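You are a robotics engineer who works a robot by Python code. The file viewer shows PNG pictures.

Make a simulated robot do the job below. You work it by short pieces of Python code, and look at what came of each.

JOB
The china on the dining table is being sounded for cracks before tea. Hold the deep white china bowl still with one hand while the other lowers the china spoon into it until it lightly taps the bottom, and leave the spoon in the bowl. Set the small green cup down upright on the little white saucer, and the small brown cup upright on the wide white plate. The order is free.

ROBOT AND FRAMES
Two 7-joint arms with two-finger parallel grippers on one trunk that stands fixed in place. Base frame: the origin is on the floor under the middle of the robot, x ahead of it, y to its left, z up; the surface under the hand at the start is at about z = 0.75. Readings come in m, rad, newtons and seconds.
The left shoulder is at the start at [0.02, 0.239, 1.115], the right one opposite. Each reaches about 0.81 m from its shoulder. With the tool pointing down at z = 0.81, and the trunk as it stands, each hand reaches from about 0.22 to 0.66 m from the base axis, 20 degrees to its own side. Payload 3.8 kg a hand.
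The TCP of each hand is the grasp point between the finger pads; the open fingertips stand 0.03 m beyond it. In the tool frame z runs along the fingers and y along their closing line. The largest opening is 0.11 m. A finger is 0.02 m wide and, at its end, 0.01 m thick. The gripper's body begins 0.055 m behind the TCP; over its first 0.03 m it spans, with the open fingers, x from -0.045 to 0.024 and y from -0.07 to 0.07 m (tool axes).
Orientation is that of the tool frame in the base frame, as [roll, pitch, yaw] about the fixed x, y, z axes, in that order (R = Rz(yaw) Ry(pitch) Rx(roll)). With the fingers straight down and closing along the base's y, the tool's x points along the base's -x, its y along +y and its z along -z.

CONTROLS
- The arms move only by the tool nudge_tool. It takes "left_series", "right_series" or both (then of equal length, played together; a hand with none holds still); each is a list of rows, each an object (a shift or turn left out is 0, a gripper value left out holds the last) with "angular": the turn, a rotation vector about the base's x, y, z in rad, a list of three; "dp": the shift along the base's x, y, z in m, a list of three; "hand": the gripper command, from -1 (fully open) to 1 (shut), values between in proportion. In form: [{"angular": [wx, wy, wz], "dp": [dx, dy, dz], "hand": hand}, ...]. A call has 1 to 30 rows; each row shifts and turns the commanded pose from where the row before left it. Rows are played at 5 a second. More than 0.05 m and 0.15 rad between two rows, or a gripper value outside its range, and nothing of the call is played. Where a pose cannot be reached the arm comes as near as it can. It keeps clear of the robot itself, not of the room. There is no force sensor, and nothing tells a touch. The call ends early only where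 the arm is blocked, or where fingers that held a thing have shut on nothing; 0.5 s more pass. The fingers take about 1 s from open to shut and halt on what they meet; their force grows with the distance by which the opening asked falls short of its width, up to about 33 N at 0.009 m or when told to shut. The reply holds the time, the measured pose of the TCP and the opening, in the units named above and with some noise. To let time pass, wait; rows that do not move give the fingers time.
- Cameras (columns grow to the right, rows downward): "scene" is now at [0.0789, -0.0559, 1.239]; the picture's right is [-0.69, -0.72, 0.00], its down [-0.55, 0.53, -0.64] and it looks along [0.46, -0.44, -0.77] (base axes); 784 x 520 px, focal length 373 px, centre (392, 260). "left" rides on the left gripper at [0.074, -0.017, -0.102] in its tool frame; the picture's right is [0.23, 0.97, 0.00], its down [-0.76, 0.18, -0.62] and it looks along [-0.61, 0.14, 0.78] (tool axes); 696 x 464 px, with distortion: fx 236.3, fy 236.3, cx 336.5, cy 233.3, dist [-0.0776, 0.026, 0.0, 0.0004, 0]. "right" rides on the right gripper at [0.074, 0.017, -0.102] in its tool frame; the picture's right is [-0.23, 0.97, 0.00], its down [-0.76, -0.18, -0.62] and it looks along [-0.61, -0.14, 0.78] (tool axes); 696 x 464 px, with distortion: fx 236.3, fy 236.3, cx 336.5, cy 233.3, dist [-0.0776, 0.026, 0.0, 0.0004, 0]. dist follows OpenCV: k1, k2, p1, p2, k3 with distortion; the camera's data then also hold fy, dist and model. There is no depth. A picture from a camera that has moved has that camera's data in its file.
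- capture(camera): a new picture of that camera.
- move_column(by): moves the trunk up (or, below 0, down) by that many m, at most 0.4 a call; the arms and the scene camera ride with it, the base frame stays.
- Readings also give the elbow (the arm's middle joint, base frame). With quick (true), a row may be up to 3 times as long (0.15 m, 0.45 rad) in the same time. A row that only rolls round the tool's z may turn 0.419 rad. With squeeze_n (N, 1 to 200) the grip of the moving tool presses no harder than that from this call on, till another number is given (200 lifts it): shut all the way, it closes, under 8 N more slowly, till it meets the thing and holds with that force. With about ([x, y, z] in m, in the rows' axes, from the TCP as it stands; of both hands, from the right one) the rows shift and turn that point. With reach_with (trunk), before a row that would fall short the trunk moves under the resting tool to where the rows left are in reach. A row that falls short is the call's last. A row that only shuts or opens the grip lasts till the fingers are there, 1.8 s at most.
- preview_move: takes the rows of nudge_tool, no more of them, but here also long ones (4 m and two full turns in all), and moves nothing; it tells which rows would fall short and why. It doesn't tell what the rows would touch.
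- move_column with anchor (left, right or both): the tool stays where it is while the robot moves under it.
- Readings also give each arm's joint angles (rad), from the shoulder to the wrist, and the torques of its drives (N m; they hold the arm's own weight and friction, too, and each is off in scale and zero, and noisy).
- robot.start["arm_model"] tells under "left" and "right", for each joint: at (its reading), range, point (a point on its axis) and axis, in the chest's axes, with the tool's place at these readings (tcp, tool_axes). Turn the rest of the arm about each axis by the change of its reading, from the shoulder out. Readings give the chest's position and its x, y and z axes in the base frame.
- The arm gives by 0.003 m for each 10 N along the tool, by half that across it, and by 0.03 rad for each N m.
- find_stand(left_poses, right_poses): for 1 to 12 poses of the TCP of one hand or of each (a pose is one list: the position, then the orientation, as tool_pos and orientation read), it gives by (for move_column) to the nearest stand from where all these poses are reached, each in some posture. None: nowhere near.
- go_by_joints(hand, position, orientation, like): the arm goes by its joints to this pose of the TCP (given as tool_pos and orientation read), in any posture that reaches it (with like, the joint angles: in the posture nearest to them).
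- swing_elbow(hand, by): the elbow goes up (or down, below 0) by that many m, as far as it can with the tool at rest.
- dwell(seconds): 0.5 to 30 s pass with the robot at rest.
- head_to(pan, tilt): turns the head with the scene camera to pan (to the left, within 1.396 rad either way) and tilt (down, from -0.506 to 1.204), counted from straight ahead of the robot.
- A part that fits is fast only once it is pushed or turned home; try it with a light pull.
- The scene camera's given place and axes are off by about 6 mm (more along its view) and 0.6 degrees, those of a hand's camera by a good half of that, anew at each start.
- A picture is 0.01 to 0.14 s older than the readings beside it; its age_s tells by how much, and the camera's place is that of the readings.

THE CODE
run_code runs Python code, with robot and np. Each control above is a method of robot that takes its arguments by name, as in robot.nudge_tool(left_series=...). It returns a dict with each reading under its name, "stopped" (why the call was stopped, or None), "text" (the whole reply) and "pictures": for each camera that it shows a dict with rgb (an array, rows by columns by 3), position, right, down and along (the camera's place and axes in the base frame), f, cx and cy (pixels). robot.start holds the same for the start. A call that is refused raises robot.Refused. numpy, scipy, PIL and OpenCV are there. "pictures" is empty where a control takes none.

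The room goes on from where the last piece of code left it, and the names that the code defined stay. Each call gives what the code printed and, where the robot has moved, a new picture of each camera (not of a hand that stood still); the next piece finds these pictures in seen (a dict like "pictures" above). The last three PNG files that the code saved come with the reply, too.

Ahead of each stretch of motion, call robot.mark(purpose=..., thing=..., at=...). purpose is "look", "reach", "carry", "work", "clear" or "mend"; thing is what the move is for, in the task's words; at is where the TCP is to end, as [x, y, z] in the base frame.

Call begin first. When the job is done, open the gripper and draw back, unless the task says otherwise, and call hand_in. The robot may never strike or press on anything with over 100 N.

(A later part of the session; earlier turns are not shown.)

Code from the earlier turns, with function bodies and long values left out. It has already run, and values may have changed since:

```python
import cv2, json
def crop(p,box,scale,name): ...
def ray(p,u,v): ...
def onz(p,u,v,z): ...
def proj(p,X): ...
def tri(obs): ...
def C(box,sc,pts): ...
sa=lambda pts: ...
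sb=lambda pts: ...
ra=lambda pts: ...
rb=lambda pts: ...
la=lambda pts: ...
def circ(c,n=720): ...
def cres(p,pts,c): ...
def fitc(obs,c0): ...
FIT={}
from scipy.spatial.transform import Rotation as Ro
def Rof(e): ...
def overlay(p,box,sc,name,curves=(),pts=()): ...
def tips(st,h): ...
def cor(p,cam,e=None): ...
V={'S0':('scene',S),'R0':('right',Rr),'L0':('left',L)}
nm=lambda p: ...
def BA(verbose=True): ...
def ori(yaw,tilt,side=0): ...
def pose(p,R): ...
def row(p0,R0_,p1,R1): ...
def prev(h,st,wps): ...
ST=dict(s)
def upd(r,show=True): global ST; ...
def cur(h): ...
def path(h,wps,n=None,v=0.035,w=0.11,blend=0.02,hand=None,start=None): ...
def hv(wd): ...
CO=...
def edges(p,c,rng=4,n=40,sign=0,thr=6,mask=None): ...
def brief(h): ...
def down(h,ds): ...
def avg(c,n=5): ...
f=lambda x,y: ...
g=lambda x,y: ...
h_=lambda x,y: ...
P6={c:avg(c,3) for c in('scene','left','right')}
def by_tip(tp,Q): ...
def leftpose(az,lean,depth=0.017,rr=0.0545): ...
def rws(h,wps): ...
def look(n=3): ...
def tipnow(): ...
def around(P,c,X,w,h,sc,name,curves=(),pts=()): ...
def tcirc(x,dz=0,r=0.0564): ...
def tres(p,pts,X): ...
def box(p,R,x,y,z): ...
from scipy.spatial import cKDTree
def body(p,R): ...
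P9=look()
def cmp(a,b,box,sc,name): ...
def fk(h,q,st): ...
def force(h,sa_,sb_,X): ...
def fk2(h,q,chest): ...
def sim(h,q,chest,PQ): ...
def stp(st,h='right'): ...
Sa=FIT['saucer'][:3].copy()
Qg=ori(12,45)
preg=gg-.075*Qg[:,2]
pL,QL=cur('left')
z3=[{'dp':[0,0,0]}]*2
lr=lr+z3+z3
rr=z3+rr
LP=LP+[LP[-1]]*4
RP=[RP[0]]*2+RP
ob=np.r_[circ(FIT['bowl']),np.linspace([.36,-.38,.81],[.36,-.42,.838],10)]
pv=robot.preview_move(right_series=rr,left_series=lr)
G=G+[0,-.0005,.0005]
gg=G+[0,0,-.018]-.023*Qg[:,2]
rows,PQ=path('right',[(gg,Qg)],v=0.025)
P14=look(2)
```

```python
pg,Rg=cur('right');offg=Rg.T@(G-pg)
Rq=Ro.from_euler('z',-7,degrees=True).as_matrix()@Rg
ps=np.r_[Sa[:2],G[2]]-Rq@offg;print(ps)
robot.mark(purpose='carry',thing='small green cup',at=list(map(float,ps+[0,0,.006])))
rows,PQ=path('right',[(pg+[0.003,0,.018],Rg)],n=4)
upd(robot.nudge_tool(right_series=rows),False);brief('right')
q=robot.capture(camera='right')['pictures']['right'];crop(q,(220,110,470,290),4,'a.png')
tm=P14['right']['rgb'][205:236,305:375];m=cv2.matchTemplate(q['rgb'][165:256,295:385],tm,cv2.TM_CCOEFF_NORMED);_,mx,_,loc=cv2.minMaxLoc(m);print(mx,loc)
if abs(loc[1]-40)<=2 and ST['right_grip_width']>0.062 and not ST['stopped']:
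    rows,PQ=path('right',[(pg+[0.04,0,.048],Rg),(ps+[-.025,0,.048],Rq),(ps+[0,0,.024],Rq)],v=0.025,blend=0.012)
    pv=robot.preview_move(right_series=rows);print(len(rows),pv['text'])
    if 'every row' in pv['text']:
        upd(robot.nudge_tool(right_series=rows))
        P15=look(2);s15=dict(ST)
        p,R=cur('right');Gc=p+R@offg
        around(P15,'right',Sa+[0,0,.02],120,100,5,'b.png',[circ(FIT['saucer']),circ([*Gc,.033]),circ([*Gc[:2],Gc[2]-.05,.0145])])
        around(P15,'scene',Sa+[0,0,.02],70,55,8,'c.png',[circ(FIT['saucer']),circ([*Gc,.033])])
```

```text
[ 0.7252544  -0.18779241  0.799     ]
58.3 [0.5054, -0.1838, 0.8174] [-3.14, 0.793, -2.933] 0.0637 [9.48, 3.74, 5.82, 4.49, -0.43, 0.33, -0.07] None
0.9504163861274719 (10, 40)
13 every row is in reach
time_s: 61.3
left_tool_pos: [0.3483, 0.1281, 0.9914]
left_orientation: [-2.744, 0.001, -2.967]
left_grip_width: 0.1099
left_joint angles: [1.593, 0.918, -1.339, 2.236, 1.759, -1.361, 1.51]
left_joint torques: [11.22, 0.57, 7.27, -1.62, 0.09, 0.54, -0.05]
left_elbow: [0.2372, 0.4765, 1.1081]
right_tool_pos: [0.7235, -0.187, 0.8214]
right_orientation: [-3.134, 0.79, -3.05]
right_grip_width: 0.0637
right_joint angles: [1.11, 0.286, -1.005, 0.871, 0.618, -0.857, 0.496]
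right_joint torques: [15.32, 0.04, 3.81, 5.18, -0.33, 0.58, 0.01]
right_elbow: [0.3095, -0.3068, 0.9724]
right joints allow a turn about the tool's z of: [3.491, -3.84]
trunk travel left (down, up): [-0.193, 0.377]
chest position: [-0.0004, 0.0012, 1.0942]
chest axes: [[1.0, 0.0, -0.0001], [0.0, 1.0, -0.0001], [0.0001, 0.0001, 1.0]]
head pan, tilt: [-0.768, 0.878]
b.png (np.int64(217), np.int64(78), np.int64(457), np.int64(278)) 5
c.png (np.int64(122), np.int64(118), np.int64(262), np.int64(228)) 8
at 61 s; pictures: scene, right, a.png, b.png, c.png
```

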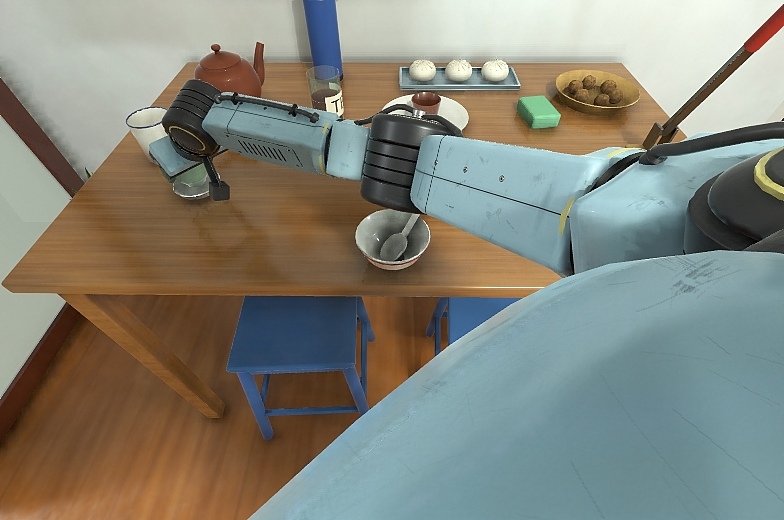

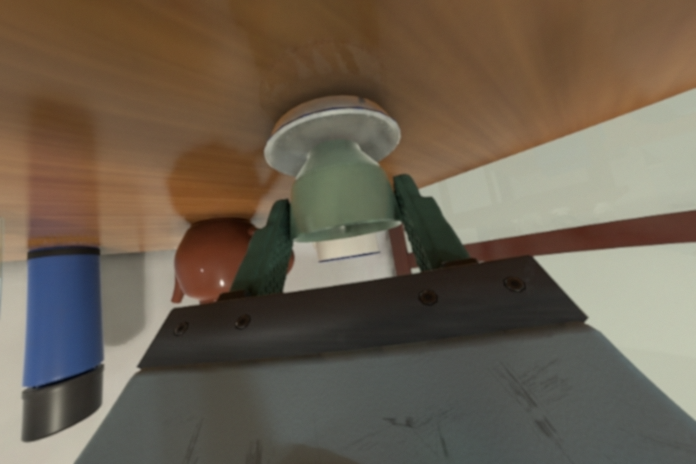

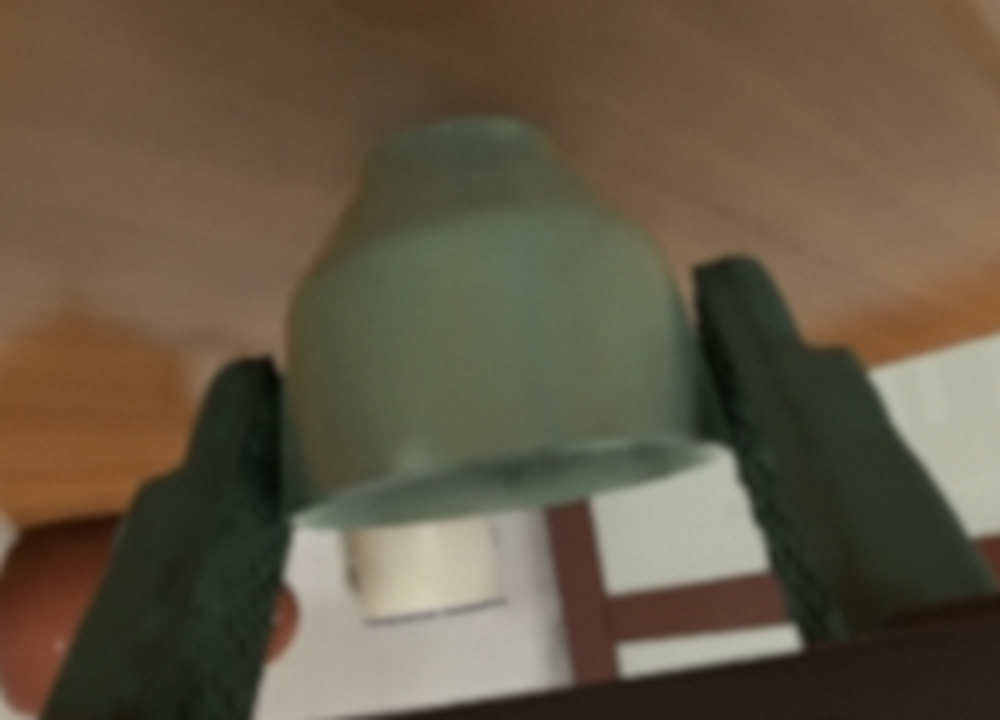

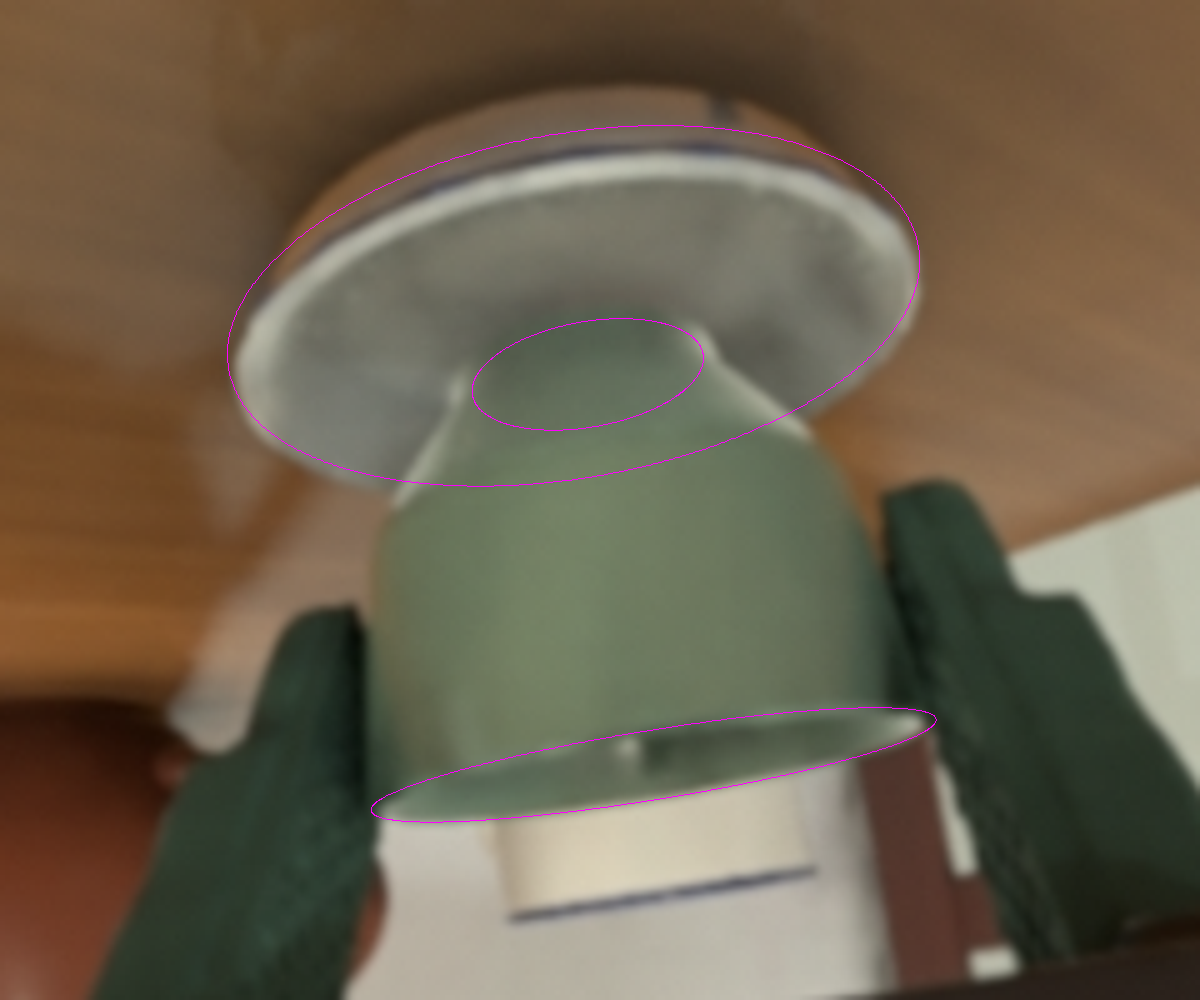

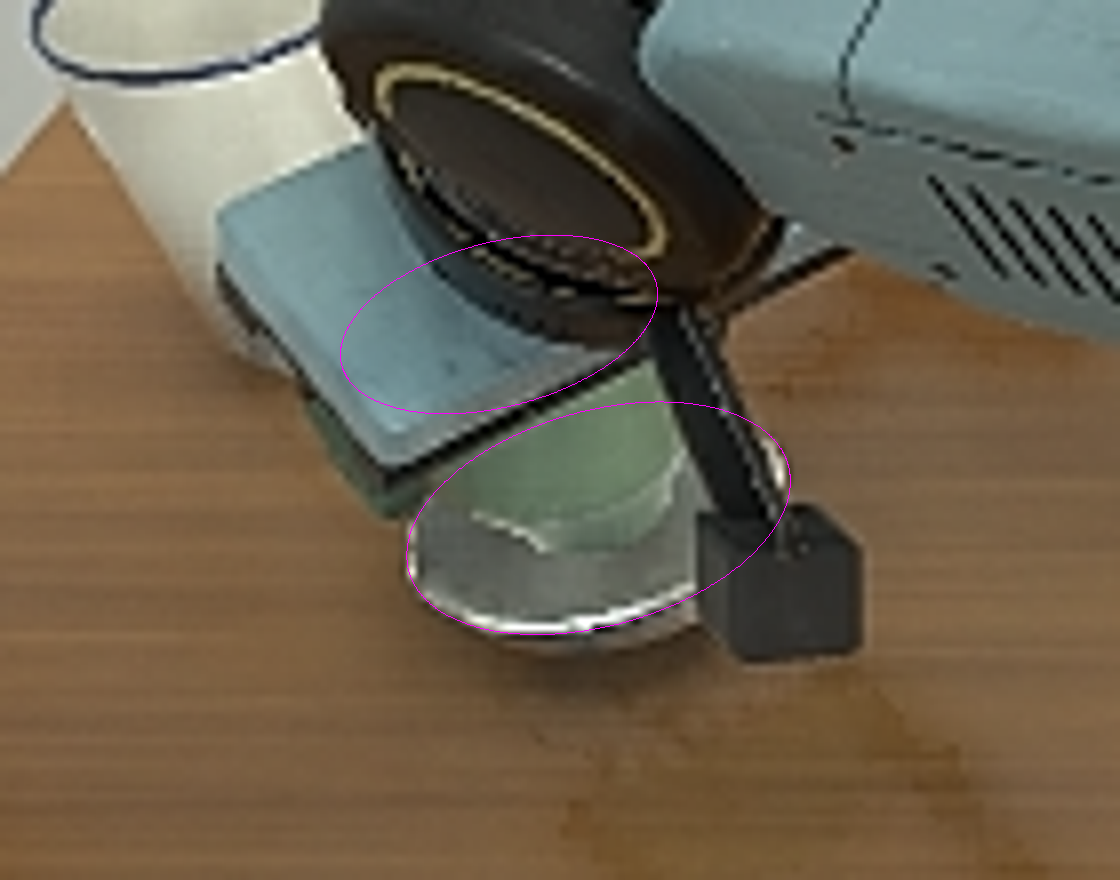

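```python
pts=C((217,78),5,[(235,370),(290,275),(450,187),(650,149),(820,172),(920,285),(850,385),(350,480),(265,435)])
c,e=fitc([(cor(P15['right'],'right'),pts)]+[(cor(V[v][1],V[v][0]),pp) for k,v,pp in CO if k=='saucer'],FIT['saucer']);print(c,e,Gc)
d=np.clip(c[:2]-Gc[:2],-.006,.006);print(d)
ds=[.003,.004,.004,.003,.002];wt=[.35,.4,.25,0,0]
upd(robot.nudge_tool(right_series=[{'dp':[float(d[0]*w),float(d[1]*w),-z]} for z,w in zip(ds,wt)]),False);brief('right')
s16=dict(ST);print(force('right',s15,s16,np.r_[c[:2],.757]))
P16=look(1);around(P16,'right',Sa+[0,0,.02],120,100,5,'b.png',[circ(c)])
```

```text
[ 0.73933734 -0.18590068  0.77036506  0.04185072] 0.623215259902253 [ 0.73893699 -0.18529424  0.82237831]
[ 0.00040035 -0.00060644]
62.7 [0.7244, -0.1882, 0.8068] [-3.135, 0.79, -3.05] 0.0637 [14.84, 0.6, 3.59, 5.14, -0.26, 0.52, -0.02] None
[[ 0.337  0.046  0.112  0.015 -0.076  0.152 -0.003]
 [ 0.    -0.794 -0.027  0.404  0.163  0.124  0.024]
 [ 0.72  -0.024  0.234  0.251 -0.053  0.132 -0.001]] [-0.48  0.56 -0.22 -0.04  0.07 -0.06 -0.03]
[ 0.01626636 -0.04666128  0.58947053]
b.png (np.int64(221), np.int64(101), np.int64(461), np.int64(301)) 5
at 63 s; pictures: scene, right, b.png
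```

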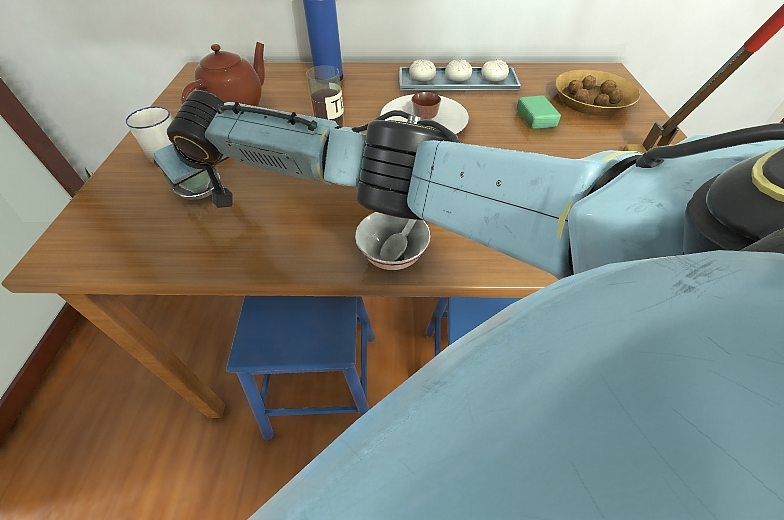

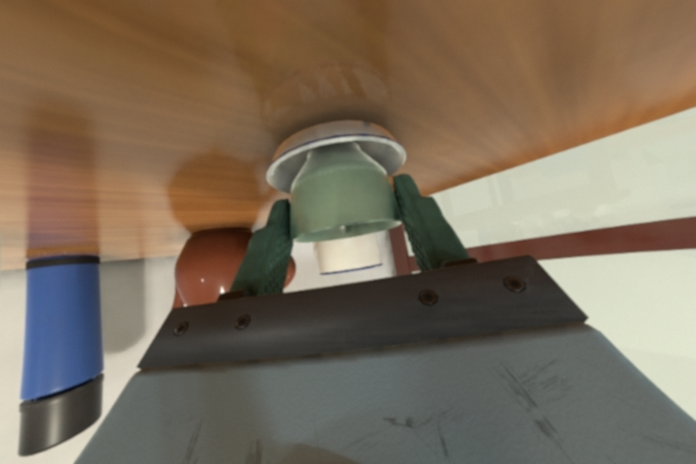

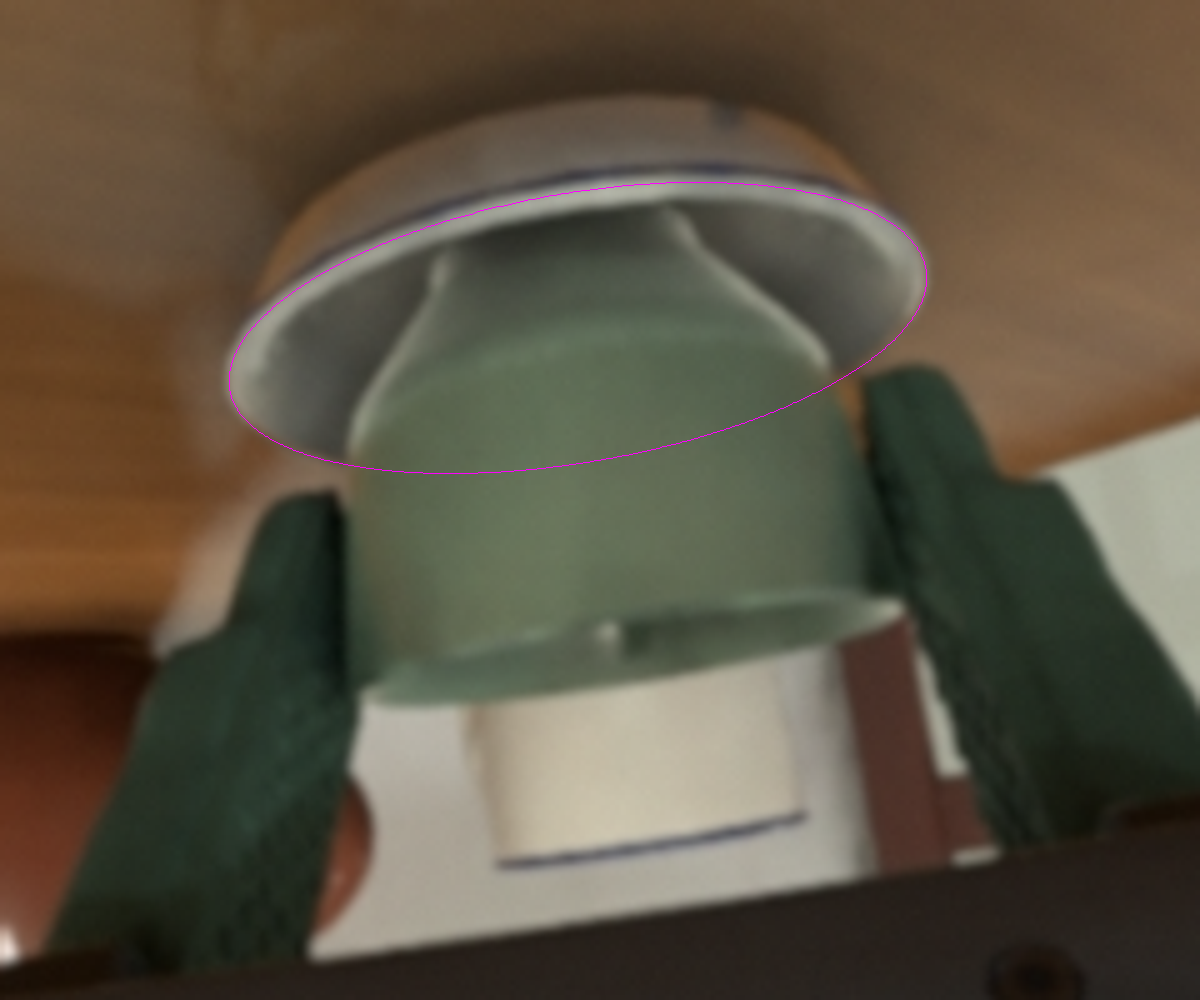

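```python
for ds in([.002,.0015],[.002],[.0015]):
    down('right',ds);F=force('right',s16,ST,np.r_[c[:2],.757]);print(F)
    if F[2]>1.3:break
P17=look(1);around(P17,'right',Sa+[0,0,.02],120,100,5,'b.png',[circ(c)])
```

```text
63.4 [0.7251, -0.1871, 0.8048] [-3.135, 0.792, -3.052] 0.0637 [14.47, 0.49, 3.51, 5.1, -0.28, 0.53, 0.01] None
[[ 0.337  0.046  0.111  0.015 -0.073  0.149 -0.003]
 [ 0.    -0.794 -0.03   0.404  0.158  0.121  0.022]
 [ 0.72  -0.024  0.232  0.252 -0.052  0.133 -0.001]] [-0.37 -0.11 -0.08 -0.04 -0.02  0.01  0.03]
[-0.56553971 -0.08549867  0.59618624]
63.9 [0.7247, -0.1872, 0.8046] [-3.137, 0.796, -3.053] 0.0637 [11.98, 0.98, 2.49, 4.12, -0.09, -0.02, -0.01] None
[[ 0.337  0.046  0.112  0.015 -0.074  0.149 -0.002]
 [ 0.    -0.795 -0.031  0.405  0.158  0.122  0.023]
 [ 0.72  -0.024  0.234  0.253 -0.051  0.133 -0.   ]] [-2.86  0.38 -1.1  -1.02  0.17 -0.54  0.01]
[-0.18064581  0.1358779   4.13374133]
b.png (np.int64(221), np.int64(105), np.int64(461), np.int64(305)) 5
at 64 s; pictures: scene, b.png
```

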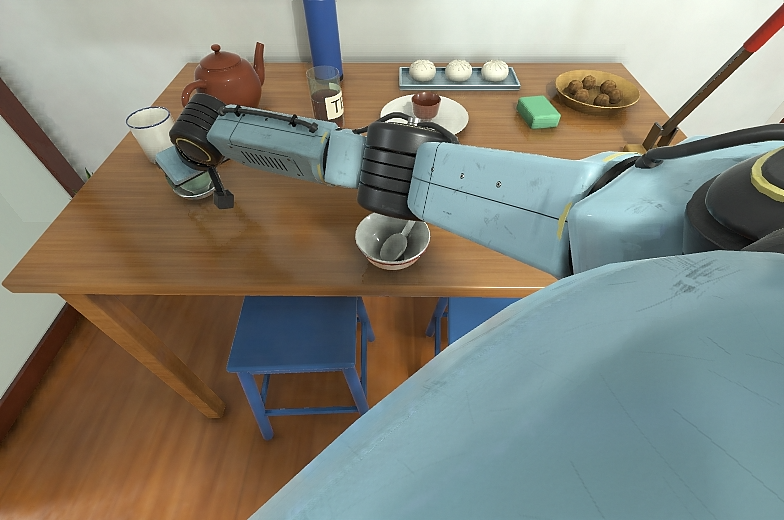

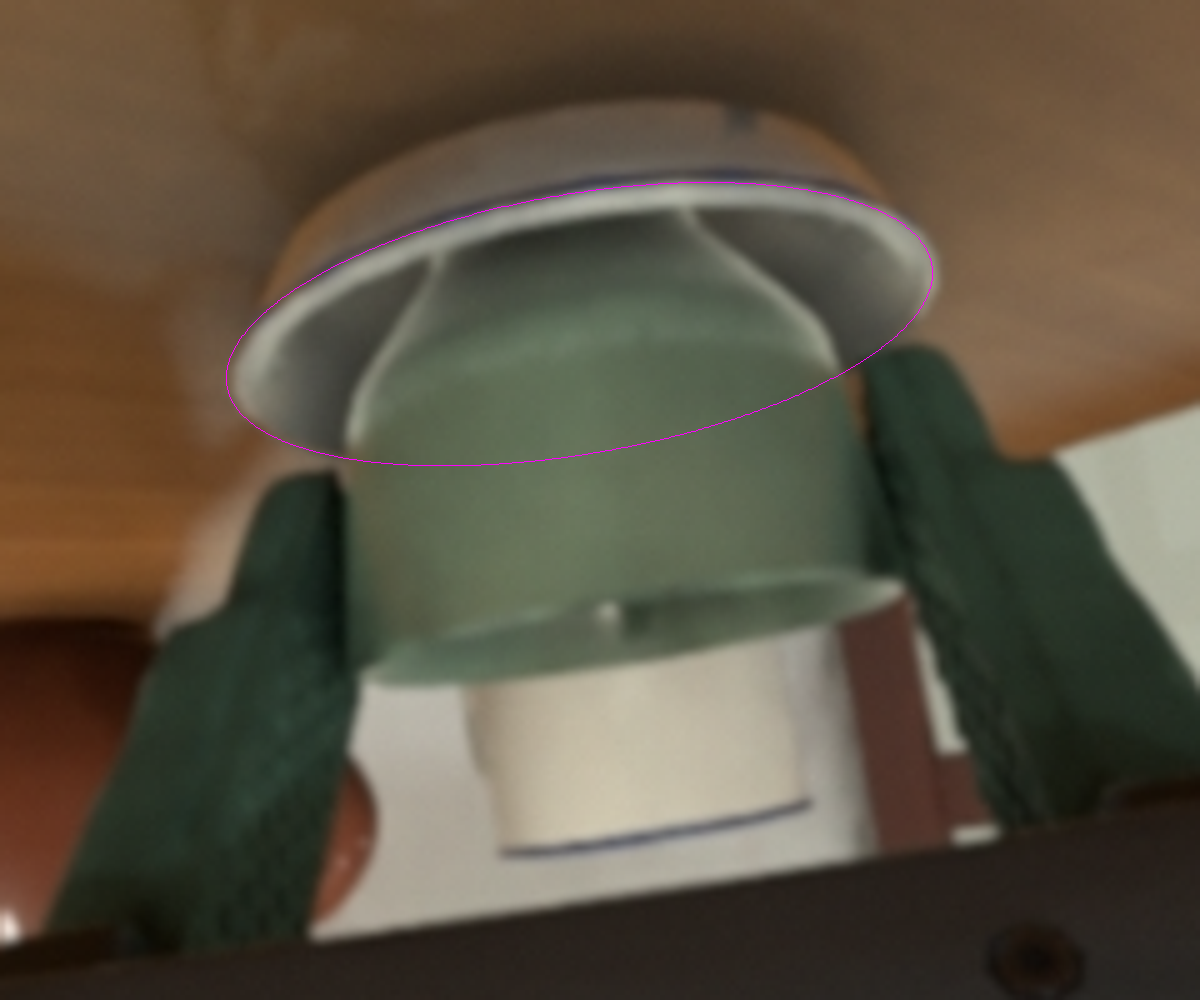

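```python
p,R=cur('right');end=np.array([.62,-.197,.97])
rows,PQ=path('right',[(p-0.05*R[:,2]+[0,0,.005],R),(end,R)],v=0.03)
print([o[1][3].round(3) for o in sim('right',ST['right_joint angles'],np.array(ST['chest position']),PQ)][::3])
robot.mark(purpose='clear',thing='small green cup',at=list(map(float,end)))
upd(robot.nudge_tool(right_series=[{'hand':-1}]+rows))
P18=look(3)
crop(P18['scene'],(140,70,500,290),4,'a.png')
around(P18,'right',Sa+[0,0,.02],70,60,7,'b.png',[circ(c),circ([*c[:2],.8058,.033])])
```

```text
[array([ 0.309, -0.298,  0.963]), array([ 0.296, -0.337,  0.959]), array([ 0.285, -0.378,  0.974]), array([ 0.282, -0.398,  0.993])]
time_s: 66.9
left_tool_pos: [0.348, 0.1281, 0.9916]
left_orientation: [-2.744, 0.001, -2.965]
left_grip_width: 0.1099
left_joint angles: [1.592, 0.918, -1.339, 2.238, 1.758, -1.361, 1.51]
left_joint torques: [11.56, -0.16, 7.37, -1.59, 0.04, 0.57, -0.04]
left_elbow: [0.2396, 0.4795, 1.1089]
right_tool_pos: [0.6182, -0.1988, 0.9665]
right_orientation: [-3.137, 0.789, -3.053]
right_grip_width: 0.1097
right_joint angles: [1.15, 0.609, -0.942, 1.648, 0.698, -1.363, 0.726]
right_joint torques: [12.98, 1.83, 5.91, 3.54, -0.33, 0.44, -0.07]
right_elbow: [0.2807, -0.4034, 0.9978]
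right joints allow a turn about the tool's z of: [3.316, -4.363]
trunk travel left (down, up): [-0.193, 0.377]
chest position: [0.0001, -0.001, 1.0968]
chest axes: [[1.0, 0.0, 0.0], [0.0, 1.0, 0.0], [0.0, 0.0, 1.0]]
head pan, tilt: [-0.768, 0.878]
b.png (np.int64(262), np.int64(30), np.int64(402), np.int64(150)) 7
at 67 s; pictures: scene, right, a.png, b.png
```

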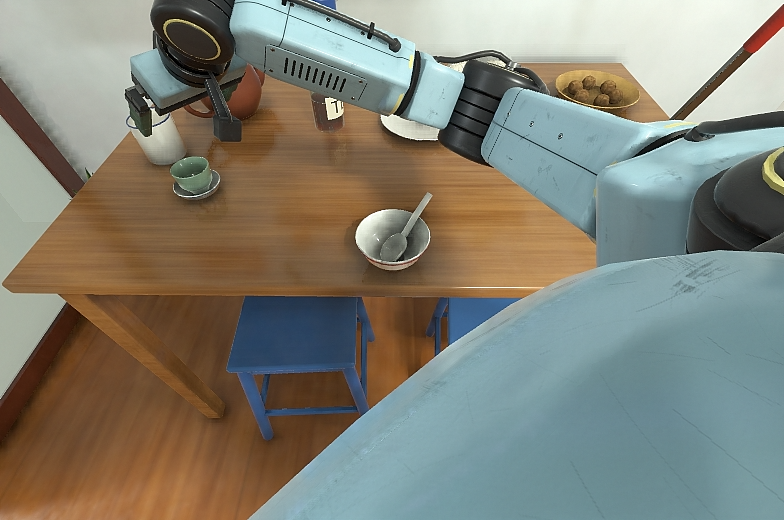

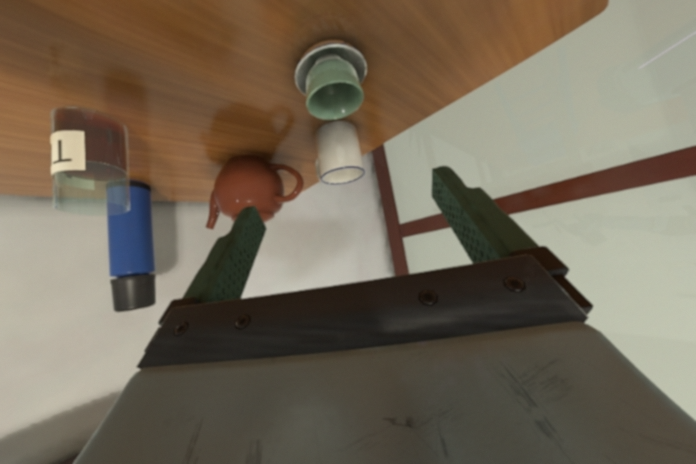

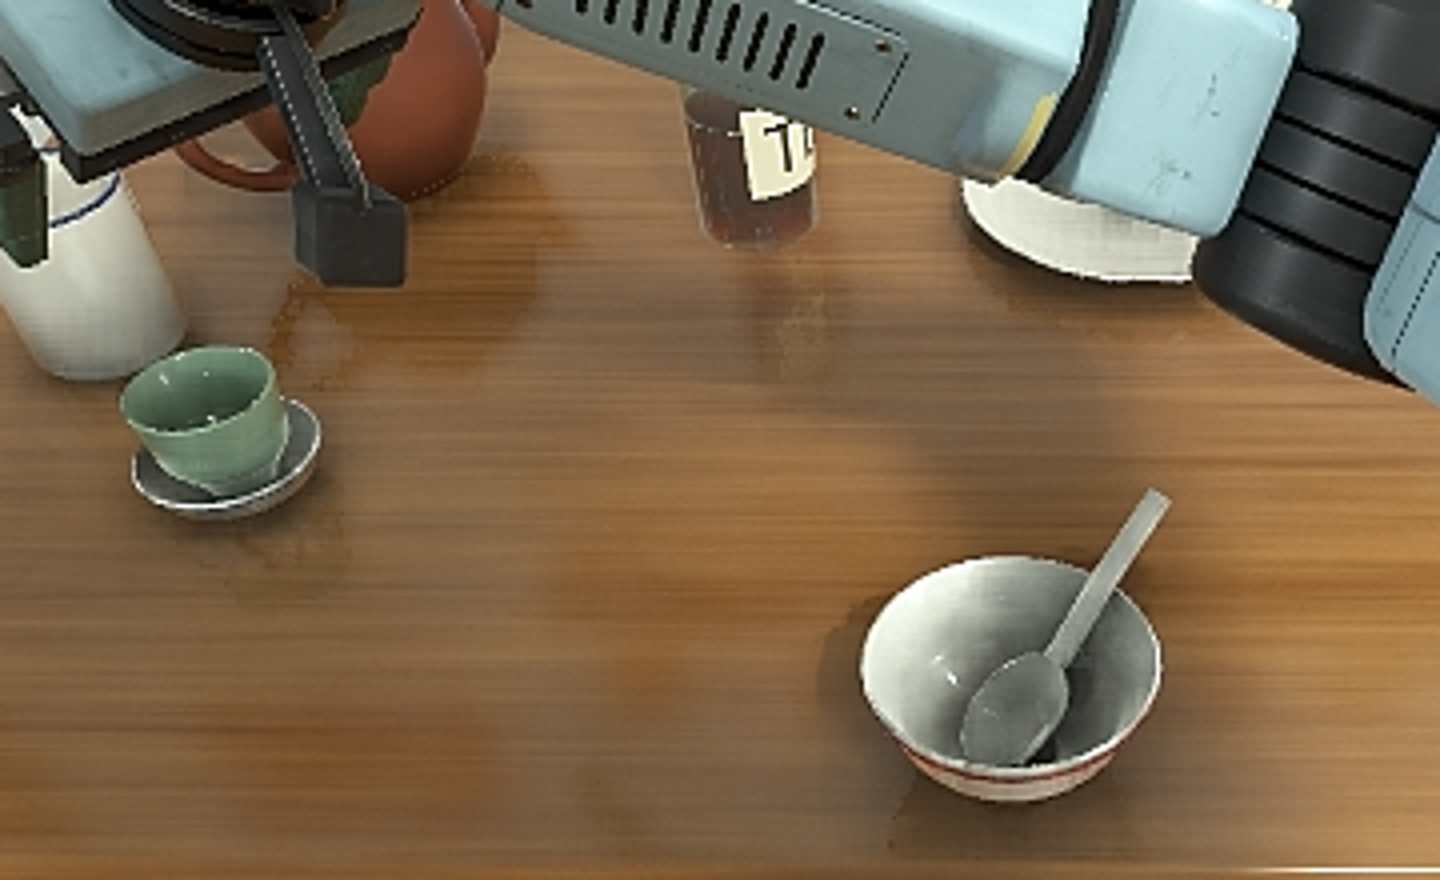

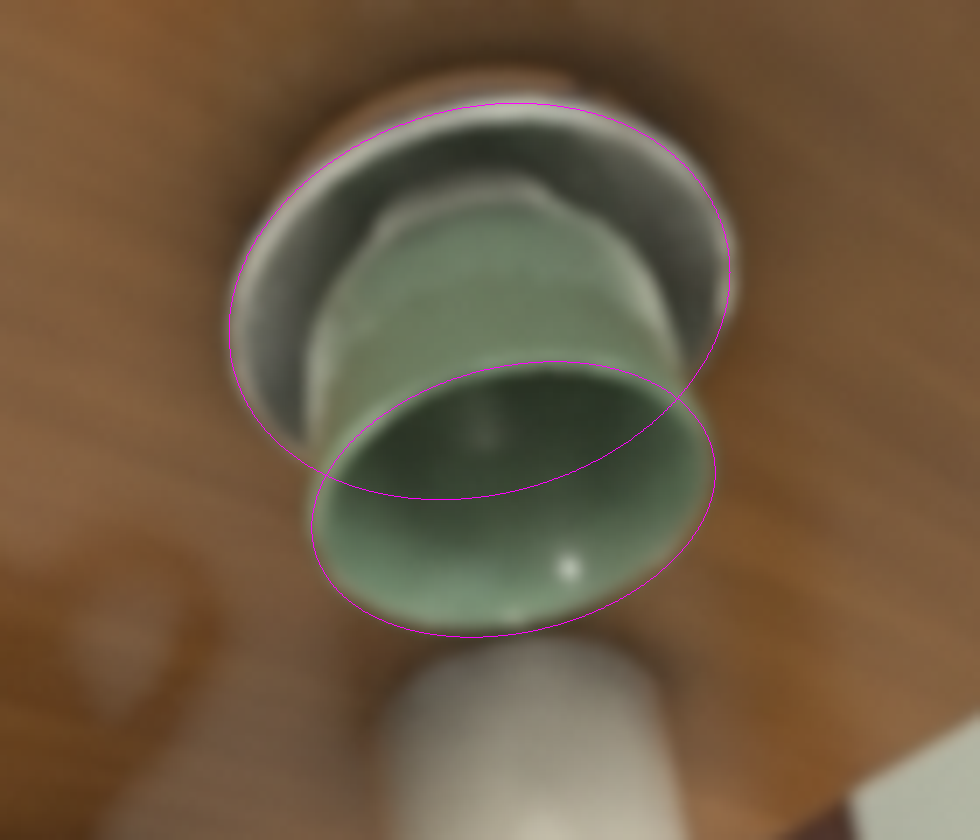

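Request:
hand_in()

```text
Handed in.
```

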